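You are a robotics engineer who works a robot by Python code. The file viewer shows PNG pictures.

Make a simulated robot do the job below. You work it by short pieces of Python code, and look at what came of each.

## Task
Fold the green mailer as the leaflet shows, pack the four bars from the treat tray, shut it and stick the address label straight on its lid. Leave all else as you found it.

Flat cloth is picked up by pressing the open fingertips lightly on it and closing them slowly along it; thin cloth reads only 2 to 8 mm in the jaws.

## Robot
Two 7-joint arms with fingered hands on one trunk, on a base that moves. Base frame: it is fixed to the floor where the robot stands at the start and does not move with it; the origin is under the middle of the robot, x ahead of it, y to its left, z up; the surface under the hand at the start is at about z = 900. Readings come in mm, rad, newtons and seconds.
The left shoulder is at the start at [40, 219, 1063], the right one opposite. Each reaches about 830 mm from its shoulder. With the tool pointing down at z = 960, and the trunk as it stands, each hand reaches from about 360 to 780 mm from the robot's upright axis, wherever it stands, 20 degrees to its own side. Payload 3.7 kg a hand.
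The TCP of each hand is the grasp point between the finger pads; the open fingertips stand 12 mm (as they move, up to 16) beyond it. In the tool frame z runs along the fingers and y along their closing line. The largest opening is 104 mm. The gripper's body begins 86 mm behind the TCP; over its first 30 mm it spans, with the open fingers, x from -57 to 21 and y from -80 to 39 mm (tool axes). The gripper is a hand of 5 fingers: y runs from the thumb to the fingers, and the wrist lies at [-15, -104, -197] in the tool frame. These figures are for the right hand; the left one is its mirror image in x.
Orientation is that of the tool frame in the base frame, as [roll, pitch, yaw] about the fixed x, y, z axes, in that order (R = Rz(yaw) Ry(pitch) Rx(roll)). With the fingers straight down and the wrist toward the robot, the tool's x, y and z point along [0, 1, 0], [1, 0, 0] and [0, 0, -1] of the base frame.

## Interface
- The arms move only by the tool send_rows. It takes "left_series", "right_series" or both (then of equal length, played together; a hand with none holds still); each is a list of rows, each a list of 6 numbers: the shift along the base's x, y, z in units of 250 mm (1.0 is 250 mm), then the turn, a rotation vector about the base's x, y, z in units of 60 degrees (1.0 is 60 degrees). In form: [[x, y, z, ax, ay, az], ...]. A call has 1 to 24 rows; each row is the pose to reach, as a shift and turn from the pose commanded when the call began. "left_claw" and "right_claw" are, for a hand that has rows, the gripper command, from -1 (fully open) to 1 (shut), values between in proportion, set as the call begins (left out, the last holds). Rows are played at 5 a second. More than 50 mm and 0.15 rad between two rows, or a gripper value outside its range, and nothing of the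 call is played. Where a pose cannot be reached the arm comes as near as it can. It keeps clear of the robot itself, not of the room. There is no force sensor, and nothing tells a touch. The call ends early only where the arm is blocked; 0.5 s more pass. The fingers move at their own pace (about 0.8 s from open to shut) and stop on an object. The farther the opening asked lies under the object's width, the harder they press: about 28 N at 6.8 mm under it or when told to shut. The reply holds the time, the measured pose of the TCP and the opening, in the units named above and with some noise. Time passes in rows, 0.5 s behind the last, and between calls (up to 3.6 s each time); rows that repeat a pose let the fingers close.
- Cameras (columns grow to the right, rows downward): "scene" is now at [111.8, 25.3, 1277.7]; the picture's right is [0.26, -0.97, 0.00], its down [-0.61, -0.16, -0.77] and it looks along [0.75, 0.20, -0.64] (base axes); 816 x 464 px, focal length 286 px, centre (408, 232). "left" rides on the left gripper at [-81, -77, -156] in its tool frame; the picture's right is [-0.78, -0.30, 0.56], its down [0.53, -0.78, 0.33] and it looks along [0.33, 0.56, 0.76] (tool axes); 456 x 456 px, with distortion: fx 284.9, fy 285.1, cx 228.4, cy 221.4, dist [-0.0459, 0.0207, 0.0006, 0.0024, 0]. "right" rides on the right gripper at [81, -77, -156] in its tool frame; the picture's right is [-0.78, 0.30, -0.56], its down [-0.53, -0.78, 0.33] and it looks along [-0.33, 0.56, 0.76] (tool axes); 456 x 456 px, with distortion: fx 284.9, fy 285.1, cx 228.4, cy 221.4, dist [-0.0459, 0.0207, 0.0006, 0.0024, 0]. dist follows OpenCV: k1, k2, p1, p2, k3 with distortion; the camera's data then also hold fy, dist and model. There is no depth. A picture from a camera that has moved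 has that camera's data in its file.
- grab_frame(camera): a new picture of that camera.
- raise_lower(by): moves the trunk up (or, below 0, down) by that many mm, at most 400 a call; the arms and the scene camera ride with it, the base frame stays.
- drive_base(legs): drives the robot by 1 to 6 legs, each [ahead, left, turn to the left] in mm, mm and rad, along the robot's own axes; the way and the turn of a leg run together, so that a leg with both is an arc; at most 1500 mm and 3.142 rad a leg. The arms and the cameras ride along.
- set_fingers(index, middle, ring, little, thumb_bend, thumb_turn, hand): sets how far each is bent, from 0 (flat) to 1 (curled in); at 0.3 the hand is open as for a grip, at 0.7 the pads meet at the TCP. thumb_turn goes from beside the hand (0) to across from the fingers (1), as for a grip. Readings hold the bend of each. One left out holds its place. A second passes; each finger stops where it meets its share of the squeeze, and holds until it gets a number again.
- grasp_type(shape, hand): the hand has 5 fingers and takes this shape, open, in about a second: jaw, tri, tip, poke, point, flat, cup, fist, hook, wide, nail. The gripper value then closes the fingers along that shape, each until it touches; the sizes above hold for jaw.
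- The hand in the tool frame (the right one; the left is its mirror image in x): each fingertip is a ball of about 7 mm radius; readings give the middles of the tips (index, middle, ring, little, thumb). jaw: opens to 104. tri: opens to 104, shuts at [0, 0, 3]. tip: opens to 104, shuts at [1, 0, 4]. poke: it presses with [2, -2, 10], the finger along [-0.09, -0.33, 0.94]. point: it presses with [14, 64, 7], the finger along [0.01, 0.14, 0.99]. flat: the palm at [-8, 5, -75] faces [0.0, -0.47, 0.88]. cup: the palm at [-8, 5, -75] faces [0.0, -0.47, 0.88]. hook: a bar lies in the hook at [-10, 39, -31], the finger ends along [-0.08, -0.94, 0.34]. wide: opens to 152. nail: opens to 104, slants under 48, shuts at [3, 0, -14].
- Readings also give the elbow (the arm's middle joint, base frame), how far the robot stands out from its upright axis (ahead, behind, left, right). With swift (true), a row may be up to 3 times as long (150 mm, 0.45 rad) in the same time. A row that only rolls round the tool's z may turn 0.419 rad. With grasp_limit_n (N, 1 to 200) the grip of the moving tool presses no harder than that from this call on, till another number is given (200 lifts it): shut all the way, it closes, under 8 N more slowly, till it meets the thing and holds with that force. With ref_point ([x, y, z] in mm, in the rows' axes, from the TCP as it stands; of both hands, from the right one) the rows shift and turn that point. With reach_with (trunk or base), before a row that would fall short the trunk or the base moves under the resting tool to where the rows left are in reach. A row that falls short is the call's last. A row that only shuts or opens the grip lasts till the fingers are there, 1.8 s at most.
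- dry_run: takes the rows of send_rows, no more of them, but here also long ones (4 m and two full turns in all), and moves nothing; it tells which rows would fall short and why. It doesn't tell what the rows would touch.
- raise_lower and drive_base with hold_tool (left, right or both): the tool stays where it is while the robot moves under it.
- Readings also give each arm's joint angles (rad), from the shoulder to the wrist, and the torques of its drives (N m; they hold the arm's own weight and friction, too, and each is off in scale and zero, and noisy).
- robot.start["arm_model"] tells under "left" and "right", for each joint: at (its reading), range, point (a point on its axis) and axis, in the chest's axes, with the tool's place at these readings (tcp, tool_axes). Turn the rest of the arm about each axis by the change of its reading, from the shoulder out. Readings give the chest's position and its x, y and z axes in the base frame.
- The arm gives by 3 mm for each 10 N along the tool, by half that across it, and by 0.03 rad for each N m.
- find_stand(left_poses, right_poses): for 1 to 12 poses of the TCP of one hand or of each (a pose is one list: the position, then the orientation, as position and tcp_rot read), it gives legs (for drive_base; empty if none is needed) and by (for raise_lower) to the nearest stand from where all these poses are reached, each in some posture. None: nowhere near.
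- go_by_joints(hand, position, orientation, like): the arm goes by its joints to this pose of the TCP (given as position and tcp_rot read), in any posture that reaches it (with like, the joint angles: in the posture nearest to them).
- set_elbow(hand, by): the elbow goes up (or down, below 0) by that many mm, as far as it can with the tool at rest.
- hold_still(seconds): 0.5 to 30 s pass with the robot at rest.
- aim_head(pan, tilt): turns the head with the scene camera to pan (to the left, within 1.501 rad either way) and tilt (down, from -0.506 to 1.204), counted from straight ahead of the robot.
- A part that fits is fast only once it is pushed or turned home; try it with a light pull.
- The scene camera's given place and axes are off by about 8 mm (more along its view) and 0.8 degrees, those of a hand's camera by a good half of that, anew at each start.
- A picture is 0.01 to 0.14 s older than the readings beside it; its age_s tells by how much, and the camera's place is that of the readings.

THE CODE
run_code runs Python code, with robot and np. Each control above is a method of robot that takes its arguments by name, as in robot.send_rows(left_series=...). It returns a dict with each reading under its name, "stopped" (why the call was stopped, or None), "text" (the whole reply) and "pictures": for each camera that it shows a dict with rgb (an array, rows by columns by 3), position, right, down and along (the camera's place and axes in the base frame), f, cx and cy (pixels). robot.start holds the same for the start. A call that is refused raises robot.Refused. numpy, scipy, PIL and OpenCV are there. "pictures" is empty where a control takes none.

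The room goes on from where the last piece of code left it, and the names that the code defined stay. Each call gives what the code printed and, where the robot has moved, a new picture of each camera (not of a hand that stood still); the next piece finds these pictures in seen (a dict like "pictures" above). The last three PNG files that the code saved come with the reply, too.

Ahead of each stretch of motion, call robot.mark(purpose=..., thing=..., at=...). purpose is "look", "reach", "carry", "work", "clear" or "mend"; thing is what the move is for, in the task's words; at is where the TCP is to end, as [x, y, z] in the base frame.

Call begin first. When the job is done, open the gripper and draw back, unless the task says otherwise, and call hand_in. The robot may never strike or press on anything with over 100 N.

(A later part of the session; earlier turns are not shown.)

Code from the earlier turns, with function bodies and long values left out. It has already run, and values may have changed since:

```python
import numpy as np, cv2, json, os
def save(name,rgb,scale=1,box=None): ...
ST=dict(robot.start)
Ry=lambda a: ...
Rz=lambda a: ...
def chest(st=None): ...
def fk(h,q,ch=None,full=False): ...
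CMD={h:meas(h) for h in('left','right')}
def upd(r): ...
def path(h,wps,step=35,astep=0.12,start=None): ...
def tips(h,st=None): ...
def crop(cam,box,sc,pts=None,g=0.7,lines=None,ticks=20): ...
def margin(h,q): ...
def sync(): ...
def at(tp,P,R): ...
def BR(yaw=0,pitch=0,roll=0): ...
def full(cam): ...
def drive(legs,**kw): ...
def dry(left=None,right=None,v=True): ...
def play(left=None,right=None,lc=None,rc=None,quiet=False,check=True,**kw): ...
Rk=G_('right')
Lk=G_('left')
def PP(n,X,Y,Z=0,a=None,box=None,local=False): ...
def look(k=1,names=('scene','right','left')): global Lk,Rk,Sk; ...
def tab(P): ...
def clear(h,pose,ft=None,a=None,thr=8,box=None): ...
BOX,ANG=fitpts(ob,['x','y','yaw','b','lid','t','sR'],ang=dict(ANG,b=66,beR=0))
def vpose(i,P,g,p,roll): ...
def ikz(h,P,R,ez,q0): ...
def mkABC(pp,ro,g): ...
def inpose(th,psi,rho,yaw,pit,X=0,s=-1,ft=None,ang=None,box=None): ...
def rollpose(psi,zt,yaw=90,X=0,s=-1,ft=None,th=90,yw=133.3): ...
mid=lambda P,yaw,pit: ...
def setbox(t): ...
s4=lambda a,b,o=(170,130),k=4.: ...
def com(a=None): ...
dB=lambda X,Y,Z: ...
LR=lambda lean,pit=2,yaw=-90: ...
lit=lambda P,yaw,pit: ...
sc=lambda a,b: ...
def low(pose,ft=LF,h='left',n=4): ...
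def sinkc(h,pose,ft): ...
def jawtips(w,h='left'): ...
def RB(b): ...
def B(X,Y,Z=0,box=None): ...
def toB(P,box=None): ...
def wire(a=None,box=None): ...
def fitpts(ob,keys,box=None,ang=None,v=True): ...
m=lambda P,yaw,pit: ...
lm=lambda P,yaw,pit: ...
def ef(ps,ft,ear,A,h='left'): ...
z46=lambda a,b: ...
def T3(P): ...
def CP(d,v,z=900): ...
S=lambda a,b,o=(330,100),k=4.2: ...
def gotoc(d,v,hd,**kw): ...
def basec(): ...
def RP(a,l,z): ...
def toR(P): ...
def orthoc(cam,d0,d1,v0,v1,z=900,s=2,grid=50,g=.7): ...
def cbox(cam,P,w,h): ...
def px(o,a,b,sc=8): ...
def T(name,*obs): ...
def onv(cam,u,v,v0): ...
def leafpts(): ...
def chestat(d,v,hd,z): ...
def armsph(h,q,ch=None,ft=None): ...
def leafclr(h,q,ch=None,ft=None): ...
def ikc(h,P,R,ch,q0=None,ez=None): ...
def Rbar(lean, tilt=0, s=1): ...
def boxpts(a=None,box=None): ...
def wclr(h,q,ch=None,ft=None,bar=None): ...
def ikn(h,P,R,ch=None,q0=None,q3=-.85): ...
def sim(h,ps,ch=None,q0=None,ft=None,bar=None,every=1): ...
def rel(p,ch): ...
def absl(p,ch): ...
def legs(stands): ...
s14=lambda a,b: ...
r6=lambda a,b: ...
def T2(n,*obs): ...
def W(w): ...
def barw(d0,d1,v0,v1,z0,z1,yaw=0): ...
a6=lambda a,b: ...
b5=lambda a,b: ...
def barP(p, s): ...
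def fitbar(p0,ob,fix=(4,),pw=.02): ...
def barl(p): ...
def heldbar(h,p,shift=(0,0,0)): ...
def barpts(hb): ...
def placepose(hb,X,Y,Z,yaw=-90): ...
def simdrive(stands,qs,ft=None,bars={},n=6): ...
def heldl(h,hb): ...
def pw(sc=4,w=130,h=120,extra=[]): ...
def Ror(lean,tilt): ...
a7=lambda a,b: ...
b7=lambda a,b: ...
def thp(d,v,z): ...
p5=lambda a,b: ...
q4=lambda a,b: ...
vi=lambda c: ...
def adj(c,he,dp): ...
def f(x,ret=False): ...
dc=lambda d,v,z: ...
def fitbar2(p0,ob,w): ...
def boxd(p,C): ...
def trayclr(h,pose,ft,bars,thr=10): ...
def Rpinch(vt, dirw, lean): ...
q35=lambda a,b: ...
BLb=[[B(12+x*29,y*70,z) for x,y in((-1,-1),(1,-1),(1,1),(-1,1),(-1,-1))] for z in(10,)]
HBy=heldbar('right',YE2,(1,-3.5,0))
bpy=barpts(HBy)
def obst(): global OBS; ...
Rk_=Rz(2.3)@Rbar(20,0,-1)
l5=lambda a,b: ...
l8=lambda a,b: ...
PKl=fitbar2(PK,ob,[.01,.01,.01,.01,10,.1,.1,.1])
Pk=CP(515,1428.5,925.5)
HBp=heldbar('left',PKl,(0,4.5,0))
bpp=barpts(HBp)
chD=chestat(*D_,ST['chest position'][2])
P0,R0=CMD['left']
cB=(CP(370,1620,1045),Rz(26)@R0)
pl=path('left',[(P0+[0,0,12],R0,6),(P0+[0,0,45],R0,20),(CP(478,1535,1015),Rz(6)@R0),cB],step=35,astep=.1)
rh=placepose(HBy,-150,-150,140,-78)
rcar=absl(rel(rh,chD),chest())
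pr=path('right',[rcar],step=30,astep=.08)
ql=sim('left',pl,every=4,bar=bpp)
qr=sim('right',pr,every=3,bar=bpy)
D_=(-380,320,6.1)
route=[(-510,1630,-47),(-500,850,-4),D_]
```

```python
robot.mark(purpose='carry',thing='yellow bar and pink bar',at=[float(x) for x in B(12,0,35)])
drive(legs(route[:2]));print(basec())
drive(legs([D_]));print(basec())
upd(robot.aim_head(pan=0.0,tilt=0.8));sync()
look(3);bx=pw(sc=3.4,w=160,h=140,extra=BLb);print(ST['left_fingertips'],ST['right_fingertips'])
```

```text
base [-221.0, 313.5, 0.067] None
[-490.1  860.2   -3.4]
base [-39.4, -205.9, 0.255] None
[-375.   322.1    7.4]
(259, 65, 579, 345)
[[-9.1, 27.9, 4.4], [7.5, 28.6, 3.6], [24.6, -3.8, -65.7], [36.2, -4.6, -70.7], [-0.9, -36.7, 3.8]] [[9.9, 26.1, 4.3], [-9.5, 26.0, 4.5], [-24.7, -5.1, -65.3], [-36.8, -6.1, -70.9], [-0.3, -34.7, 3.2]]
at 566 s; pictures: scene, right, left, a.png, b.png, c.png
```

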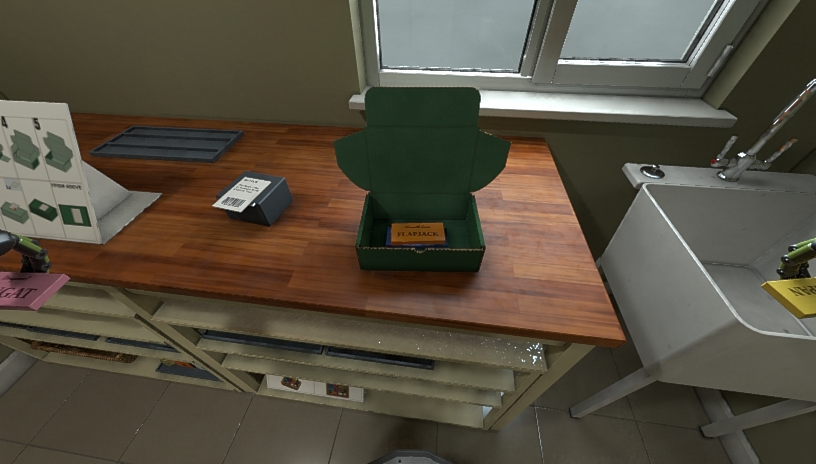

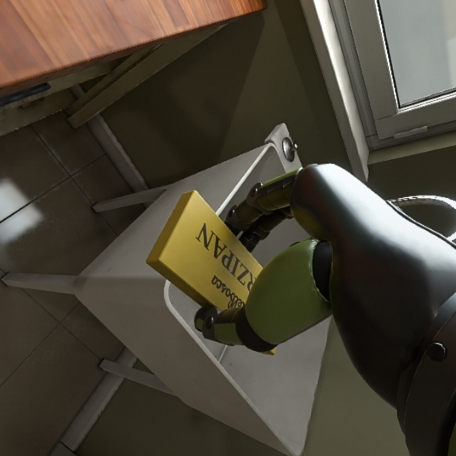

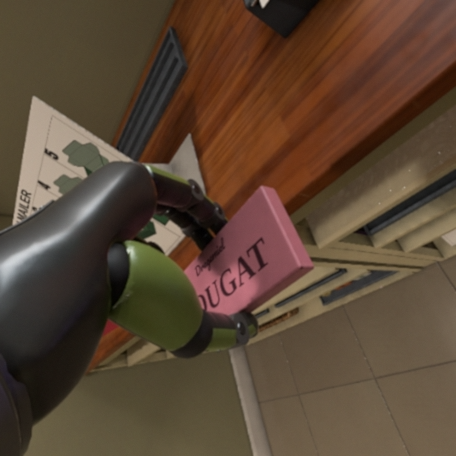

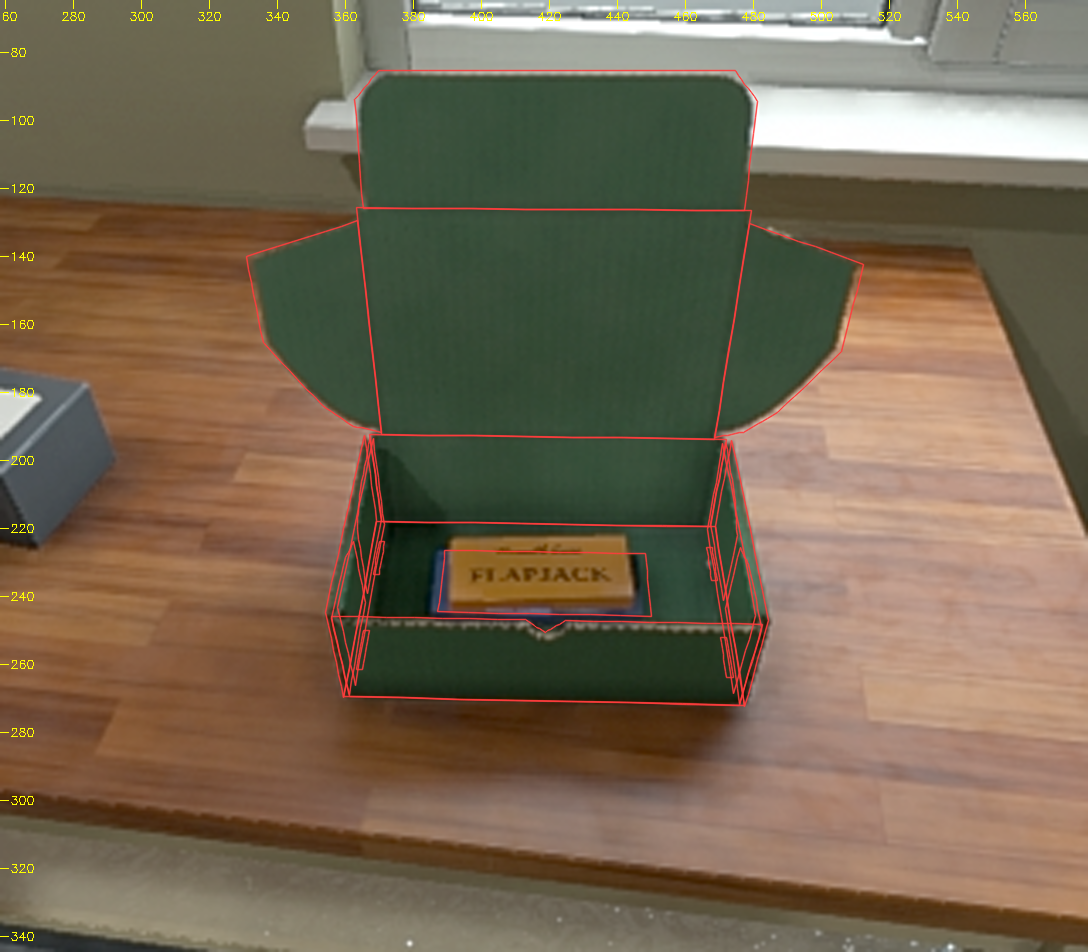

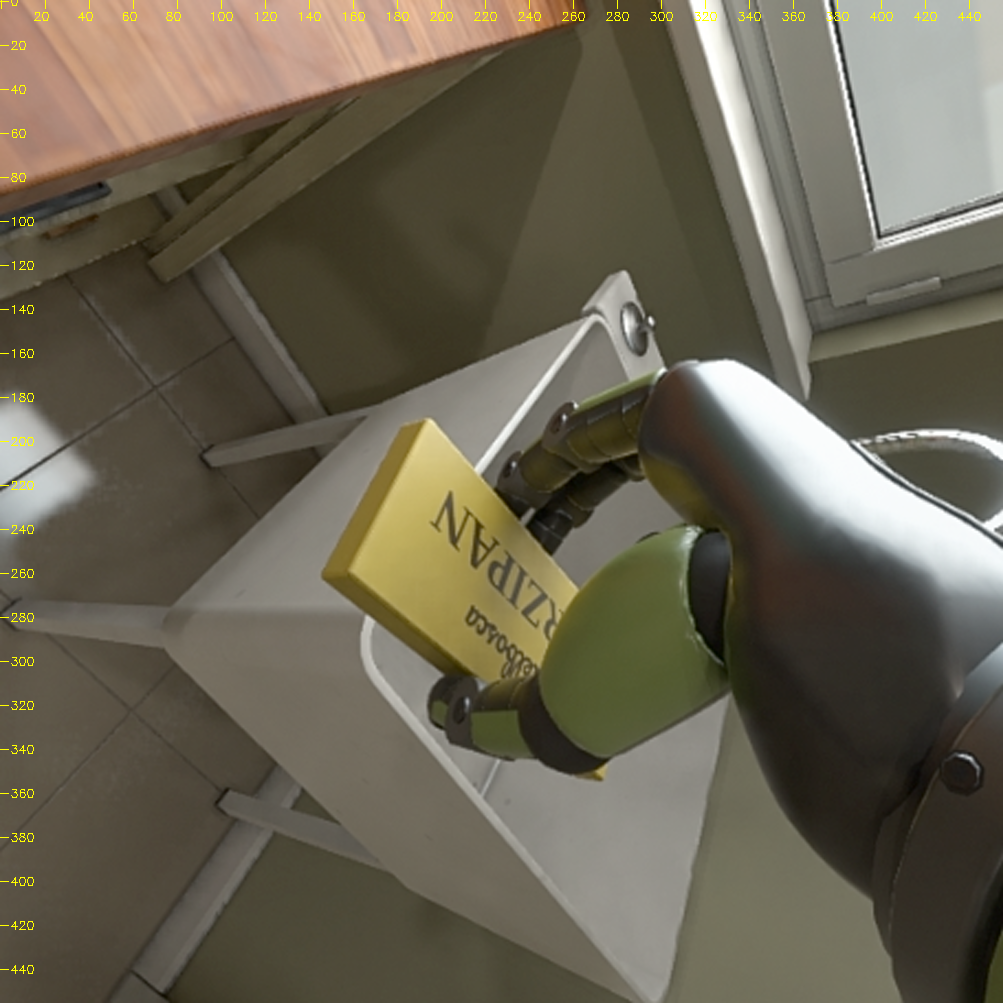

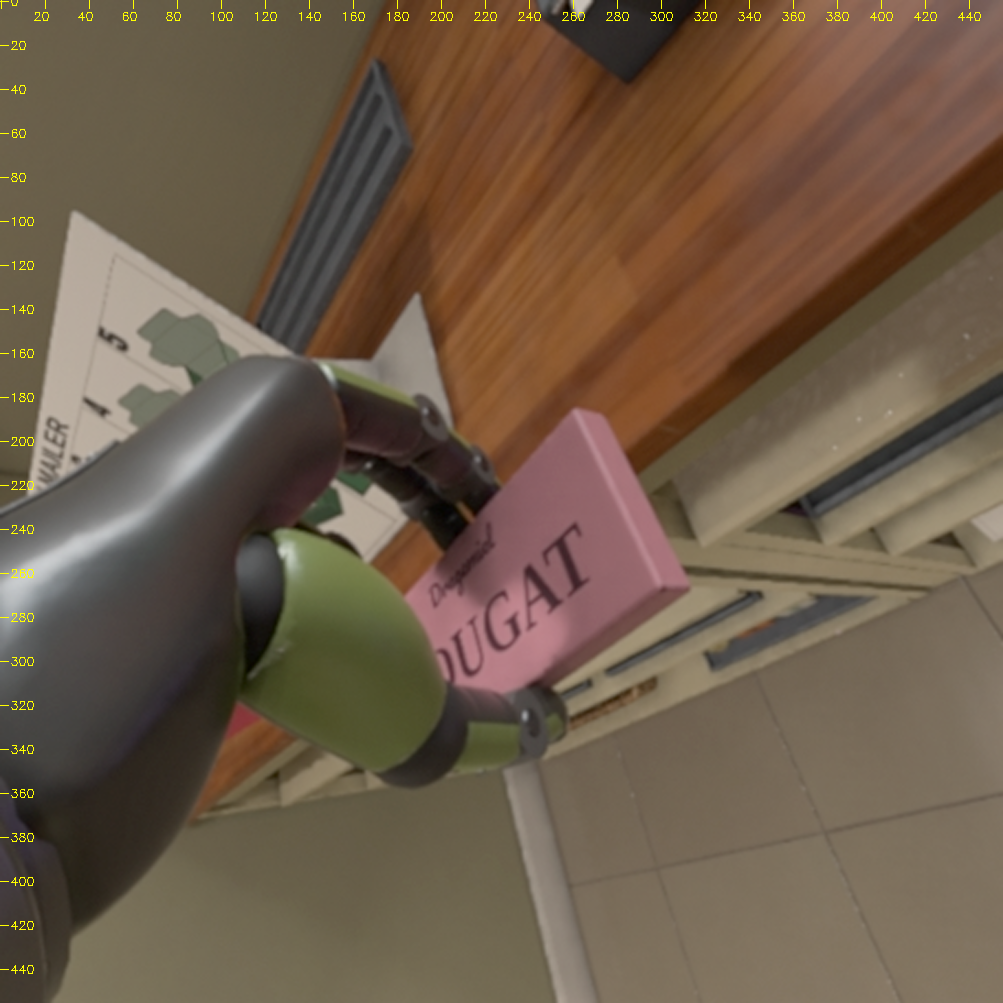

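```python
ANG['lid']=-5;ANG['lfR']=0;obst()
def simb(h,ps,q0=None,ft=None,bar=None,every=1,a=None,thr=12):
    q=q0
    for p in ps[::every]+([ps[-1]] if (len(ps)-1)%every else []):
        q,e=ikn(h,*p,None,q);pts=fk(h,q,None,True)[2]
        w=wclr(h,q,None,ft,bar)
        print(toB(p[0]).round(),f'e{e:.0f} m{margin(h,q).min():.2f}({margin(h,q).argmin()+1}) sw{np.linalg.norm(pts[5]-pts[1]):.0f} q5,6={q[4]:.1f},{q[5]:.1f} elb',toB(pts[3]).round(),' '.join(f'{k}:{v[0]}{v[1][0]}' for k,v in w.items() if v[0]<100 and k!='box'),'|',clear(h,p,ft,a,thr))
    return q
pr=path('right',[placepose(HBy,-55,-260,150,-75),placepose(HBy,-20,-30,135),(*placepose(HBy,6,4,90),28),(*placepose(HBy,11,5,46),22),(*placepose(HBy,12,5,32),7)],step=42)
simb('right',pr,bar=bpy,every=2);print(dry(None,pr))
pl=path('left',[placepose(HBp,-55,260,150,75),placepose(HBp,-20,40,135,90),(*placepose(HBp,6,6,95,90),28),(*placepose(HBp,11,5,54,90),22),(*placepose(HBp,12,5,40,90),7)],step=42)
simb('left',pl,bar=bpp,every=2);print(dry(pl,None))
```

```text
[-192. -513.  145.] e0 m0.41(4) sw337 q5,6=1.4,-0.7 elb [-590. -506.  390.]  | 
[-158. -446.  146.] e0 m0.33(4) sw316 q5,6=1.2,-1.1 elb [-538. -531.  321.]  | 
[-124. -380.  147.] e0 m0.31(4) sw311 q5,6=1.1,-1.4 elb [-459. -529.  271.]  | 
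[ -90. -314.  148.] e0 m0.35(4) sw322 q5,6=1.0,-1.6 elb [-377. -500.  237.]  | 
[ -55. -247.  149.] e0 m0.29(6) sw348 q5,6=0.8,-1.7 elb [-308. -448.  211.]  | 
[ -42. -171.  144.] e0 m0.08(6) sw371 q5,6=0.6,-1.9 elb [-253. -369.  184.]  | 
[-30. -94. 139.] e0 m0.00(6) sw413 q5,6=0.5,-2.0 elb [-221. -294.  188.]  | 
[-17. -17. 134.] e0 m0.00(6) sw468 q5,6=0.4,-2.0 elb [-206. -220.  206.]  | 
[  0.   5. 104.] e0 m0.05(6) sw493 q5,6=0.1,-2.0 elb [-225. -173.  159.]  | 
[11. 17. 75.] e0 m0.13(6) sw508 q5,6=0.0,-1.9 elb [-237. -155.  141.]  | 
[14. 18. 45.] e0 m0.20(6) sw513 q5,6=-0.0,-1.8 elb [-246. -152.  124.]  | middleP/b:7 middleP/lid:7 middle/b:7 middle/lid:7
[15. 18. 36.] e0 m0.22(6) sw515 q5,6=-0.1,-1.8 elb [-250. -151.  119.]  | middleP/b:6 middle/b:6 middleP/lid:9 middle/lid:9
[15. 18. 31.] e0 m0.23(6) sw516 q5,6=-0.1,-1.8 elb [-251. -151.  117.]  | middleP/b:6 middle/b:6 middleP/lid:10 middle/lid:12
every row is in reach
True
[-212.  551.  143.] e0 m0.45(4) sw349 q5,6=1.4,-0.8 elb [-609.  512.  378.]  | 
[-177.  484.  146.] e0 m0.36(4) sw325 q5,6=1.2,-1.1 elb [-564.  533.  329.]  | 
[-142.  417.  149.] e0 m0.32(4) sw315 q5,6=1.1,-1.3 elb [-492.  538.  280.]  | 
[-107.  350.  152.] e0 m0.35(4) sw322 q5,6=1.0,-1.5 elb [-411.  517.  245.]  | 
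[-72. 283. 155.] e0 m0.31(6) sw343 q5,6=0.9,-1.7 elb [-337.  473.  220.] disp:87h | 
[-48. 213. 154.] e0 m0.16(6) sw367 q5,6=0.7,-1.8 elb [-279.  408.  198.]  | 
[-35. 140. 149.] e0 m0.01(6) sw399 q5,6=0.5,-2.0 elb [-241.  326.  178.]  | 
[-23.  67. 144.] e0 m0.00(6) sw445 q5,6=0.5,-2.0 elb [-217.  264.  202.]  | 
[ -8.  19. 128.] e0 m0.00(6) sw485 q5,6=0.2,-2.0 elb [-226.  192.  171.]  | 
[  9.  -4. 101.] e0 m0.10(6) sw511 q5,6=0.1,-1.9 elb [-235.  163.  159.]  | 
[14. -5. 60.] e0 m0.19(6) sw516 q5,6=-0.0,-1.8 elb [-248.  160.  135.]  | middleP/lid:5 middle/lid:6 middleP/b:10 middle/b:11
[15. -5. 51.] e0 m0.21(6) sw518 q5,6=-0.0,-1.8 elb [-251.  158.  130.]  | middleP/lid:4 middle/lid:4 middleP/b:4 middle/b:5
[15. -5. 46.] e0 m0.22(6) sw518 q5,6=-0.0,-1.8 elb [-253.  158.  127.]  | middleP/lid:3 middleP/b:3 middle/lid:3 middle/b:3
every row is in reach
True
at 566 s; pictures: scene
```

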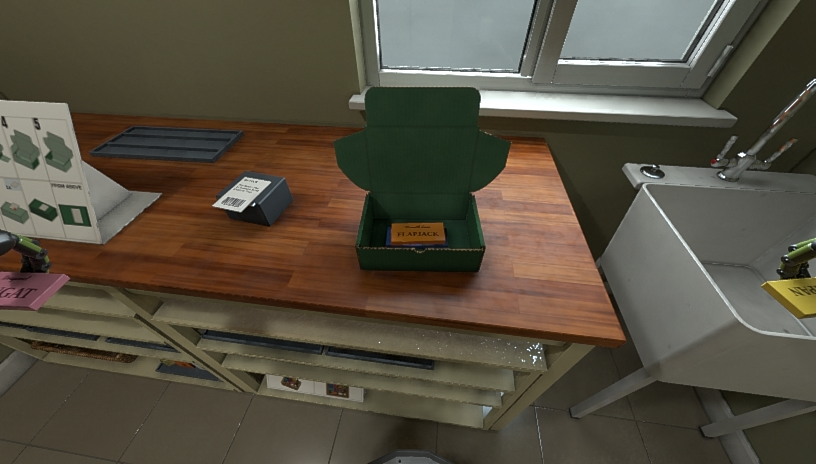

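```python
def pit(p,a): return (p[0],RB(BOX)@Ry(-a)@RB(BOX).T@p[1])
pr=path('right',[pit(placepose(HBy,-55,-260,140,-78),6),pit(placepose(HBy,-22,-40,125),14),(*pit(placepose(HBy,4,4,85),7),28),(*placepose(HBy,10,5,46),22),(*placepose(HBy,10,5,31),7)],step=42)
robot.mark(purpose='carry',thing='yellow bar',at=[float(x) for x in pr[-1][0]])
play(right=pr);print(toB(tips('right')).round(1))
look(1);pw(sc=3.4,w=160,h=140,extra=heldl('right',HBy))
```

```text
right p [515.5 -57.9 935.1] err [2.6 0.6 2.7] rerr [ 0.1 -0.3  0. ] w 43.1 q [1.13, -0.02, -1.13, 1.29, 0.26, -1.76, 0.85] elb [328.8, -309.7, 1059.2]
t 571.0 stopped None chest [-38.7, -199.8, 1184.9]
[[ 42.7  23.9  27. ]
 [ 43.5   8.   32.6]
 [ 10.   16.6 102.9]
 [  9.    7.1 112.3]
 [-18.9  16.   29.9]]
(260, 66, 580, 346)
at 571 s; pictures: scene, right, a.png, b.png, c.png
```

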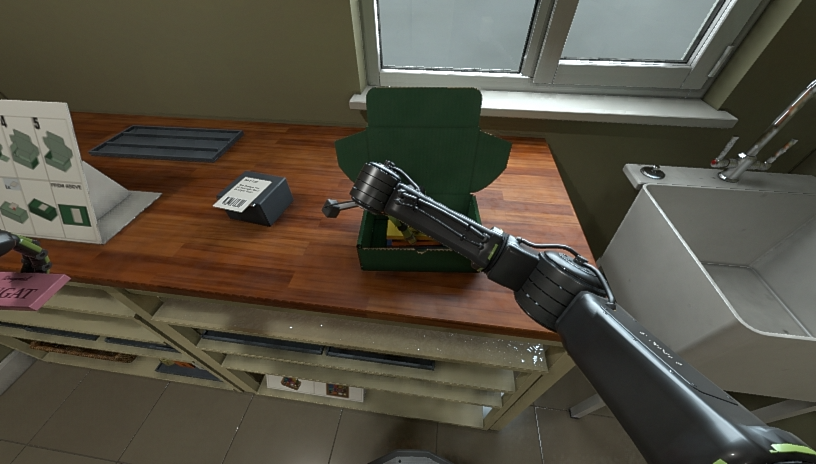

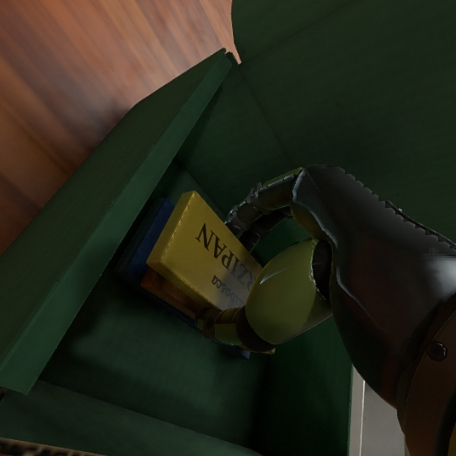

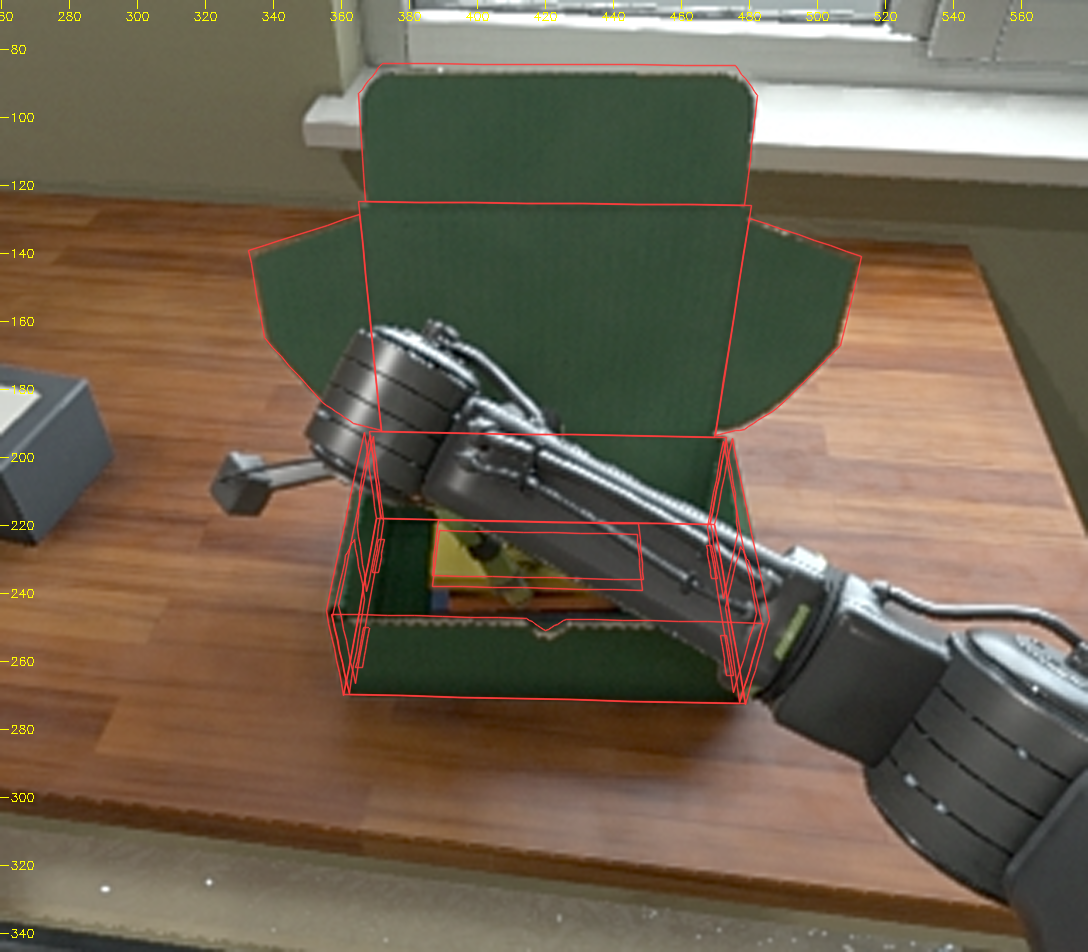

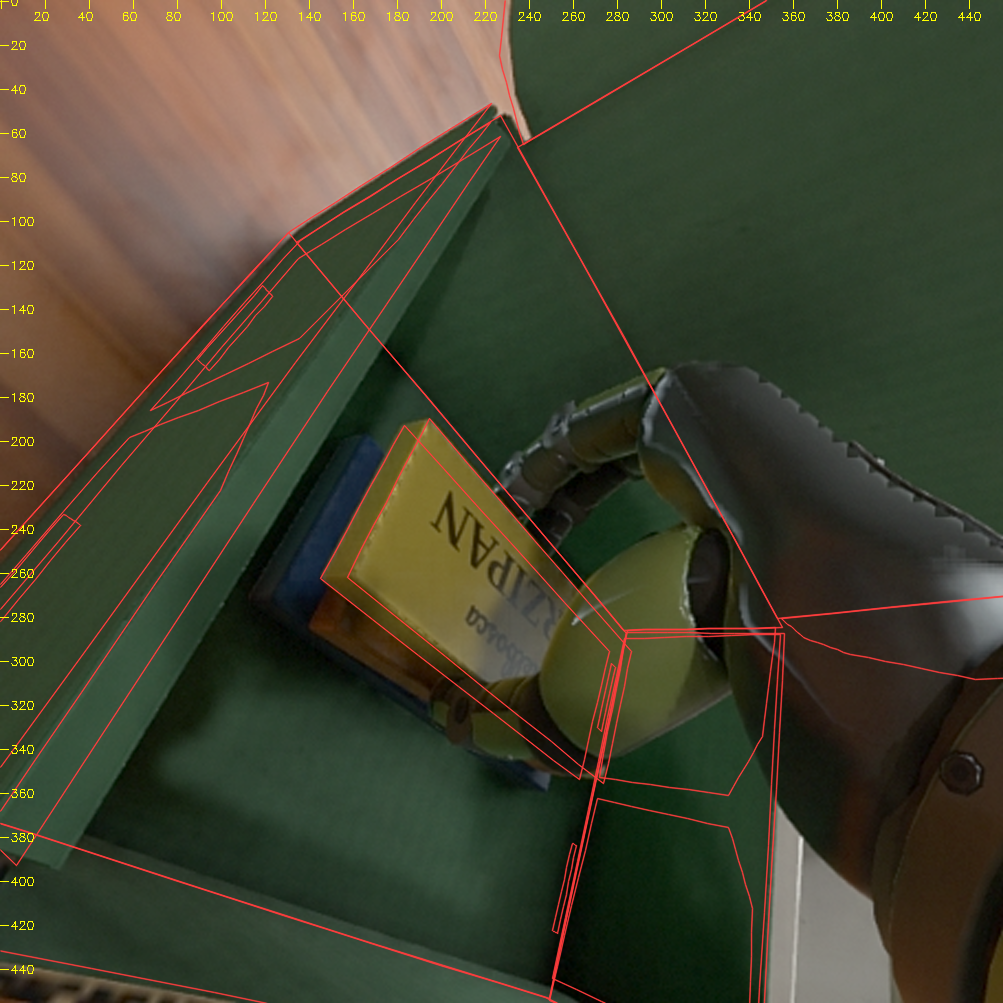

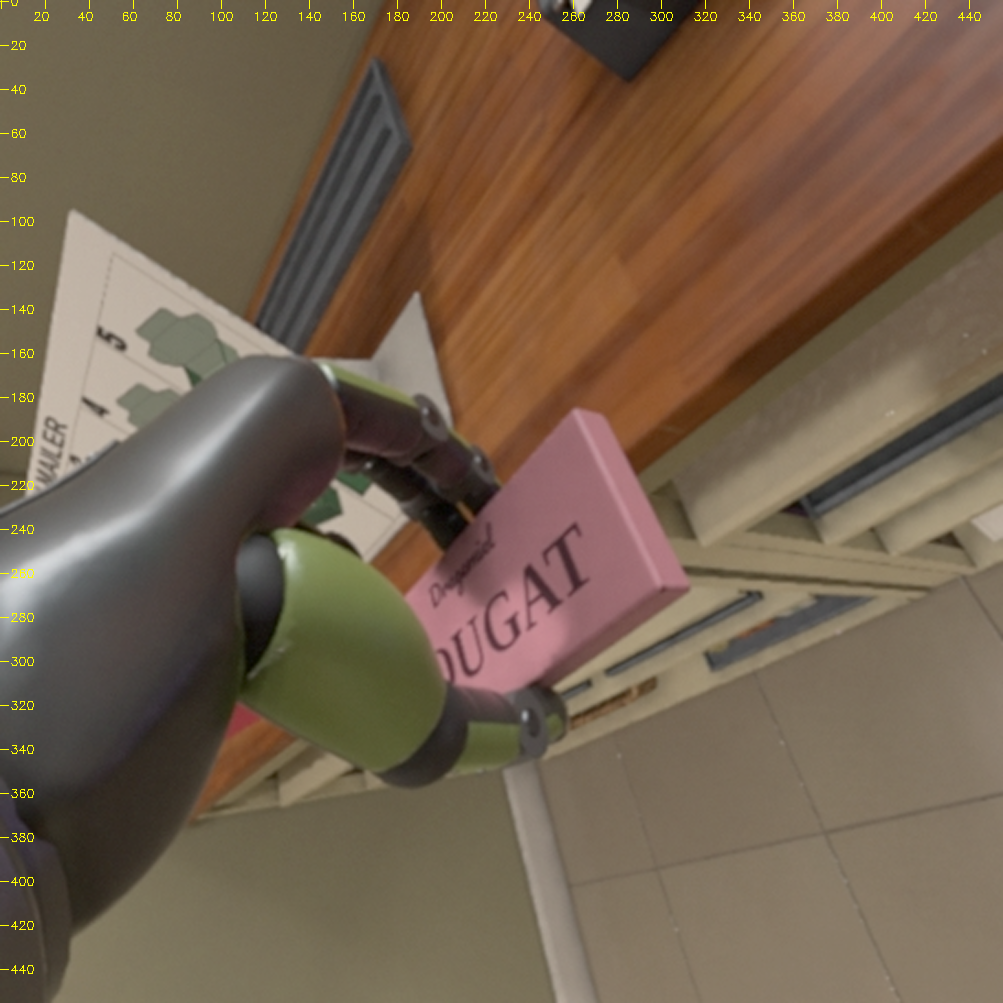

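```python
P0,R0=CMD['right']
pr=[(P0+dB(-2,0,-1),R0),(P0+dB(-3,0,-1),R0),(P0+dB(-3,0,1),R0),(P0+dB(-4,0,8),R0)]+path('right',[(P0+dB(-10,0,45),pit((0,R0),4)[1],20),(B(-15,-50,140),BR(5,14,-8))],start=(P0+dB(-4,0,8),R0))
robot.mark(purpose='clear',thing='yellow bar',at=[float(x) for x in B(-15,-50,140)])
play(right=pr,rc=W(60),quiet=True)
pr=path('right',[(B(-30,-200,230),BR(5,22,0)),(B(-10,-270,290),BR(5,25,0))],step=25)
pl=path('left',[pit(placepose(HBp,-55,260,140,78),6),pit(placepose(HBp,-22,50,130,90),14),(*pit(placepose(HBp,2,6,95,90),7),28),(*placepose(HBp,9,5,56,90),22),(*placepose(HBp,10,5,40,90),7)],step=42)
pr=pr+[pr[-1]]*(len(pl)-len(pr))
simb('right',pr[:14],every=4)
robot.mark(purpose='carry',thing='pink bar',at=[float(x) for x in pl[-1][0]])
play(left=pl,right=pr);print(toB(tips('left')).round(1))
look(1);pw(sc=3.4,w=160,h=140,extra=heldl('left',HBp))
```

```text
[-17. -69. 151.] e0 m0.19(6) sw372 q5,6=0.3,-1.8 elb [-237. -307.  151.]  | 
[ -24. -144.  196.] e0 m0.34(6) sw336 q5,6=0.6,-1.7 elb [-268. -397.  193.]  | 
[ -25. -218.  245.] e0 m0.39(4) sw334 q5,6=0.9,-1.4 elb [-324. -468.  242.]  | 
[ -10. -270.  290.] e0 m0.52(4) sw365 q5,6=1.0,-1.3 elb [-349. -487.  268.]  | 
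[ -10. -270.  290.] e0 m0.52(4) sw365 q5,6=1.0,-1.3 elb [-350. -488.  269.]  | 
left p [519.4 -79.5 949.2] err [1.1 0.7 1.2] rerr [ 0.1  0.3 -0. ] w 46.9 q [1.33, 0.0, -1.37, 1.28, 0.55, -1.72, 1.02] elb [250.6, 78.1, 1115.1]
right p [ 560.6 -344.5 1190. ] err [ 4.1 -0.9 -2. ] rerr [0.1 0.1 0.1] w 60.0 q [1.15, 0.93, -0.48, 2.0, 0.88, -1.5, 0.59] elb [297.3, -600.0, 1121.3]
t 579.6 stopped None chest [-34.8, -204.5, 1184.5]
[[ 42.5 -11.2  39.8]
 [ 43.1   4.1  46.3]
 [ 11.   -4.1 117.4]
 [ 10.2   5.  126.1]
 [-21.7  -4.2  44.8]]
(258, 66, 578, 346)
at 580 s; pictures: scene, right, left, a.png, b.png, c.png
```

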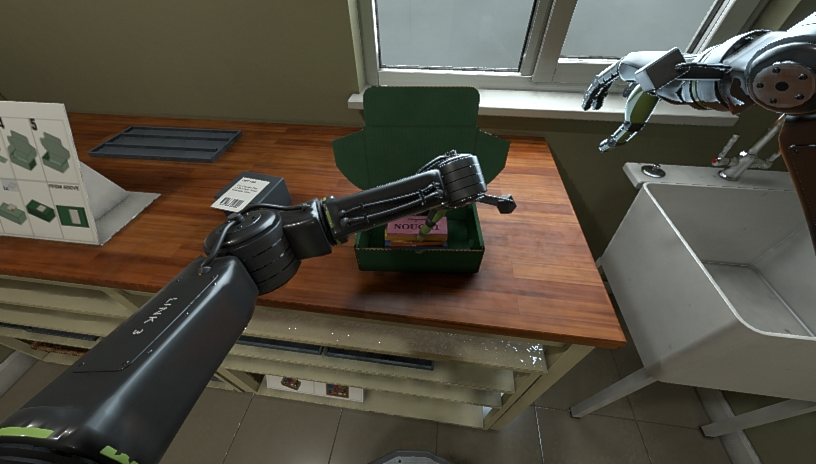

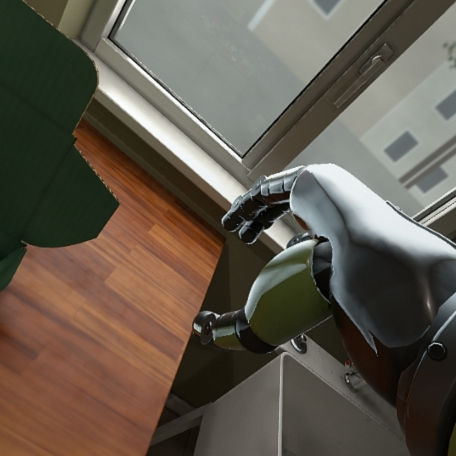

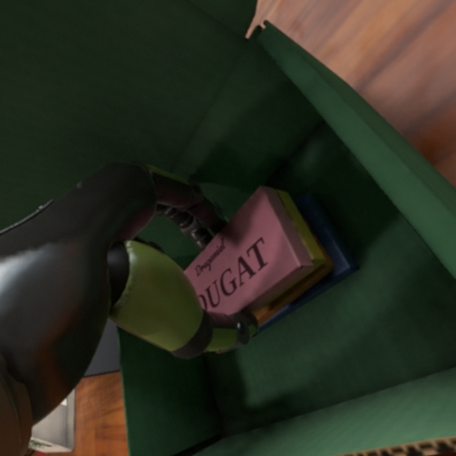

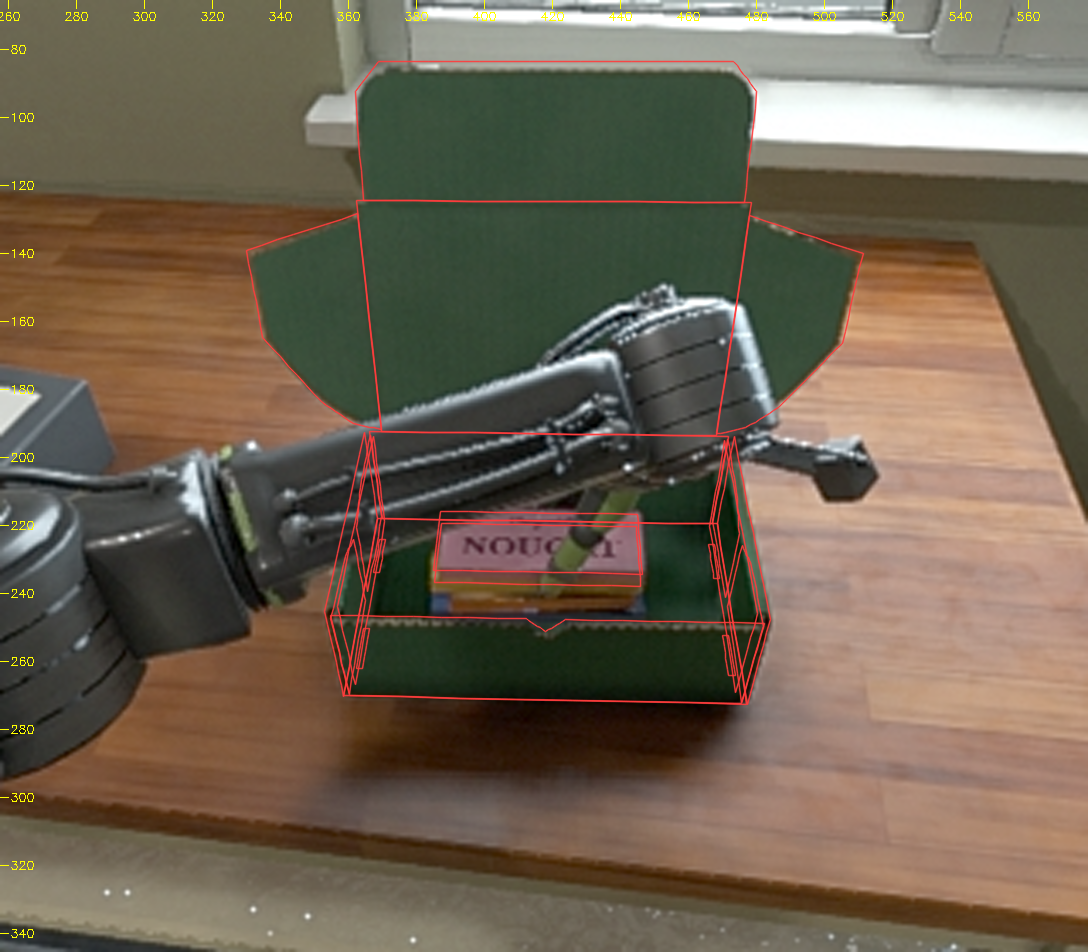

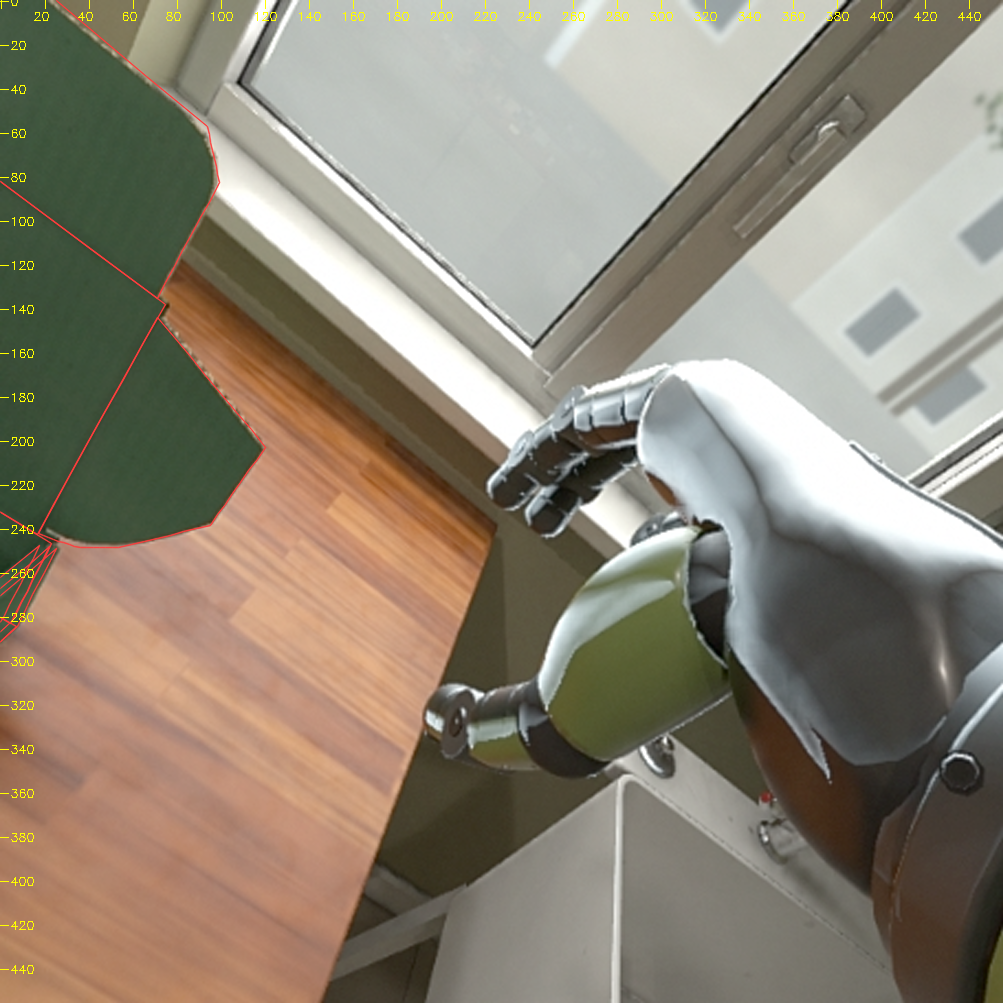

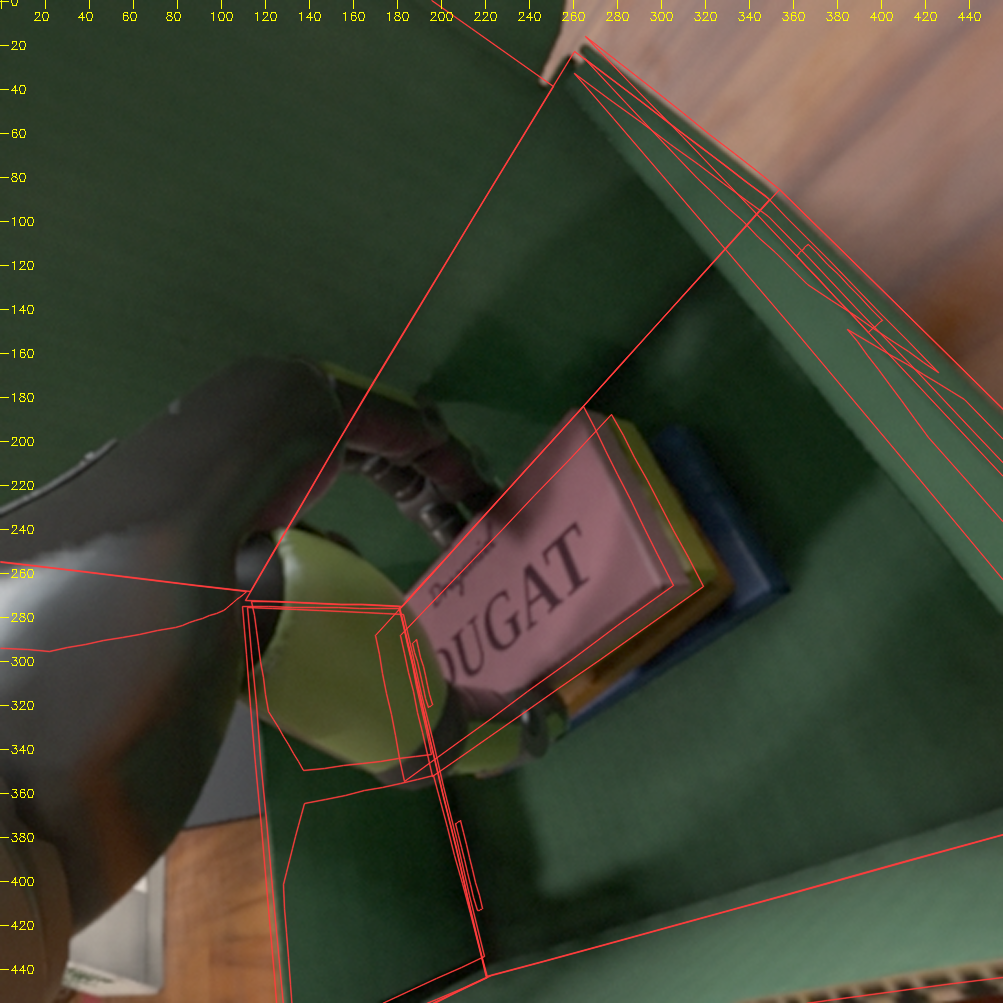

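```python
def AA(**k): a=dict(ANG);a.update(k);return a
def tuckp(phi,pitch,r=45,lid=None,Y=0,yaw=0):
    a=AA(t=phi) if lid is None else AA(t=phi,lid=lid)
    return at([0,0,3],PP('t',314.5+r,Y,0,a),BR(yaw,pitch,0))
def flapp(s,phi,psi,lid=None,ss=108,w=45,roll=60,pitch=-3):
    n='lfL' if s>0 else 'lfR';a=AA(**{n:phi}) if lid is None else AA(**{n:phi,'lid':lid})
    return at([0,0,3],PP(n,159.5+ss,s*(112.5+w),0,a),BR(s*psi,pitch,-s*roll))
def back(p,d): return (p[0]-p[1][:,2]*d,p[1])
P0,R0=CMD['left']
pl=[(P0+dB(-2,0,-2),R0),(P0+dB(-3,0,-2),R0),(P0+dB(-3,0,0),R0),(P0+dB(-4,0,7),R0)]+path('left',[(P0+dB(-12,0,45),pit((0,R0),4)[1],20),(B(-15,50,145),BR(-5,14,8)),(B(-5,200,205),BR(0,8,-30)),(back(flapp(1,0,0),70)[0]+dB(-25,10,0),BR(0,0,-55)),back(flapp(1,0,0),65)],start=(P0+dB(-4,0,7),R0),astep=.135)
simb('left',pl,every=2,ft=jawtips(62,'left'),thr=15);print(dry(pl,None))
t0=tuckp(-2,10)
pr=path('right',[(B(60,-130,345),BR(0,16,0)),(t0[0]+[0,0,58],t0[1]),(*t0,20)])
fold=[tuckp(ph,pt) for ph,pt in zip(np.linspace(-2,102,15)[1:],np.interp(np.linspace(-2,102,15)[1:],[-2,30,70,102],[10,38,66,86]))]
q=simb('right',pr,every=2,ft=jawtips(45,'right'))
TRI=np.array([[8,9,3],[-8,9,3.5],[-24.5,-5,-65],[-37,-6,-70.5],[0,-9,3]],float)
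for p,ph in list(zip(fold,np.linspace(-2,102,15)[1:]))[1::3]:q=simb('right',[p],q,ft=TRI,a=AA(t=ph),thr=6)
print(dry(None,pr+fold))
```

```text
[11. -5. 44.] e0 m0.20(6) sw511 q5,6=0.1,-1.8 elb [-242.  172.  134.]  | middleP/b:6 middleP/lid:6 middle/b:7 middle/lid:7 ringP/lid:14 ring/lid:14 ringP/b:15
[10. -5. 46.] e0 m0.19(6) sw510 q5,6=-0.0,-1.8 elb [-250.  162.  123.]  | middleP/lid:7 middleP/b:7 middle/lid:8 middle/b:8
[ 5. -5. 72.] e0 m0.13(6) sw499 q5,6=-0.1,-1.9 elb [-248.  161.  127.]  | 
[ -4.  13. 109.] e0 m0.10(6) sw455 q5,6=-0.0,-1.9 elb [-244.  194.  125.]  | 
[-15.  50. 145.] e0 m0.16(6) sw393 q5,6=0.2,-1.8 elb [-244.  267.  130.]  | 
[-11. 110. 169.] e0 m0.40(6) sw376 q5,6=0.7,-1.6 elb [-263.  373.  173.]  | 
[ -7. 170. 193.] e0 m0.62(4) sw388 q5,6=1.1,-1.3 elb [-313.  452.  212.]  | 
[ 14. 208. 210.] e0 m0.81(4) sw432 q5,6=1.4,-1.1 elb [-335.  473.  225.]  | 
[ 51. 223. 219.] e0 m1.00(6) sw490 q5,6=1.7,-1.0 elb [-319.  460.  224.]  | 
[ 94. 216. 221.] e0 m0.97(6) sw543 q5,6=1.9,-1.0 elb [-284.  426.  224.]  | 
every row is in reach
True
[   4. -242.  301.] e0 m0.54(6) sw381 q5,6=0.9,-1.5 elb [-305. -460.  266.]  | 
[  32. -186.  323.] e0 m0.39(6) sw425 q5,6=0.8,-1.6 elb [-250. -399.  286.]  | 
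[  60. -130.  345.] e0 m0.31(6) sw478 q5,6=0.8,-1.7 elb [-214. -328.  310.]  | 
[ 82. -65. 342.] e0 m0.32(6) sw520 q5,6=0.7,-1.7 elb [-198. -260.  322.]  | 
[103.   0. 339.] e0 m0.36(2) sw568 q5,6=0.6,-1.6 elb [-201. -186.  345.]  | 
[103.   0. 300.] e0 m0.40(2) sw554 q5,6=0.6,-1.6 elb [-195. -197.  312.]  | 
[103.   0. 281.] e0 m0.40(6) sw547 q5,6=0.5,-1.6 elb [-194. -200.  296.]  | 
[ 91.  -0. 281.] e0 m0.41(6) sw494 q5,6=0.3,-1.6 elb [-195. -225.  250.]  | thumb/t:-0 index/t:0 middle/t:0
[ 74.  -0. 275.] e0 m0.50(6) sw433 q5,6=-0.1,-1.5 elb [-210. -240.  181.]  | thumb/t:0 index/t:0 middle/t:1
[ 60.   0. 263.] e0 m0.54(2) sw403 q5,6=-0.4,-1.3 elb [-241. -243.  115.]  | thumb/t:0 index/t:1 middle/t:1
[ 52.  -0. 247.] e0 m0.54(2) sw405 q5,6=-0.9,-1.1 elb [-282. -244.   64.]  | thumb/t:0 middle/t:1 index/t:1
[ 50.   0. 229.] e0 m0.54(2) sw435 q5,6=-1.4,-0.9 elb [-309. -243.   38.]  | thumb/t:0 middle/t:0 index/t:1
right hand would fall short: row 19, 20, 21, 22, 23, 24 (row 19: the arm would meet the other arm; short by 12.0 mm and 0.175 rad; the last pose is in reach with the trunk moved by -200.0 mm; with reach_with the robot looks for a place from which the rows are in reach)
False
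at 580 s; pictures: scene
```

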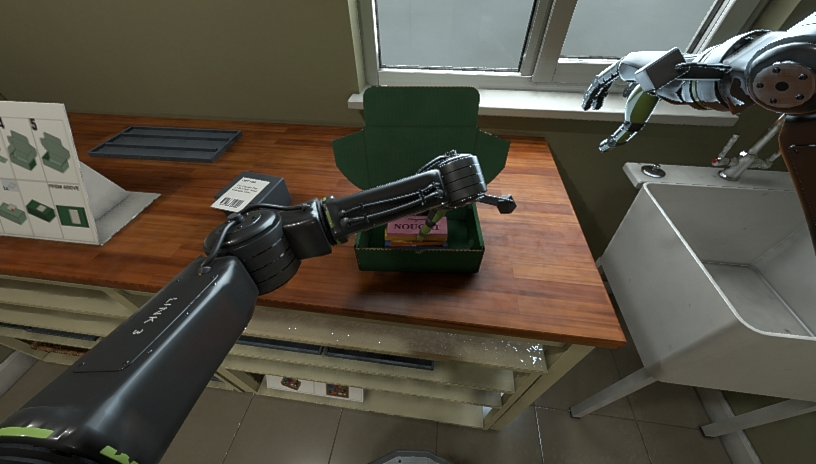

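```python
robot.mark(purpose='clear',thing='pink bar',at=[float(x) for x in pl[-1][0]])
play(left=pl[:10],lc=W(64),quiet=True)
pr=path('right',[(B(60,-130,345),BR(0,16,0)),(t0[0]+[0,0,52],t0[1])],step=30)
robot.mark(purpose='reach',thing='green mailer (tuck flap)',at=[float(x) for x in t0[0]])
play(left=pl[10:],right=pr,lc=W(50),rc=W(50))
look(2);pw(sc=3.4,w=160,h=140)
```

```text
left p [ 548.3  156.5 1124.5] err [1.9 2.7 1.7] rerr [-0.1  0.  -0.2] w 49.1 q [1.19, 0.65, -0.59, 1.09, 1.65, -1.16, 0.53] elb [142.5, 255.7, 1101.8]
right p [ 604.9  -52.2 1233.2] err [ 0.2  2.6 -2. ] rerr [-0.1  0.1 -0.2] w 50.0 q [1.71, -0.02, -0.86, 0.93, 0.61, -1.61, 0.68] elb [353.4, -307.2, 1242.4]
t 585.7 stopped None chest [-34.5, -201.2, 1185.3]
(260, 66, 580, 346)
at 586 s; pictures: scene, right, left, a.png, b.png, c.png
```

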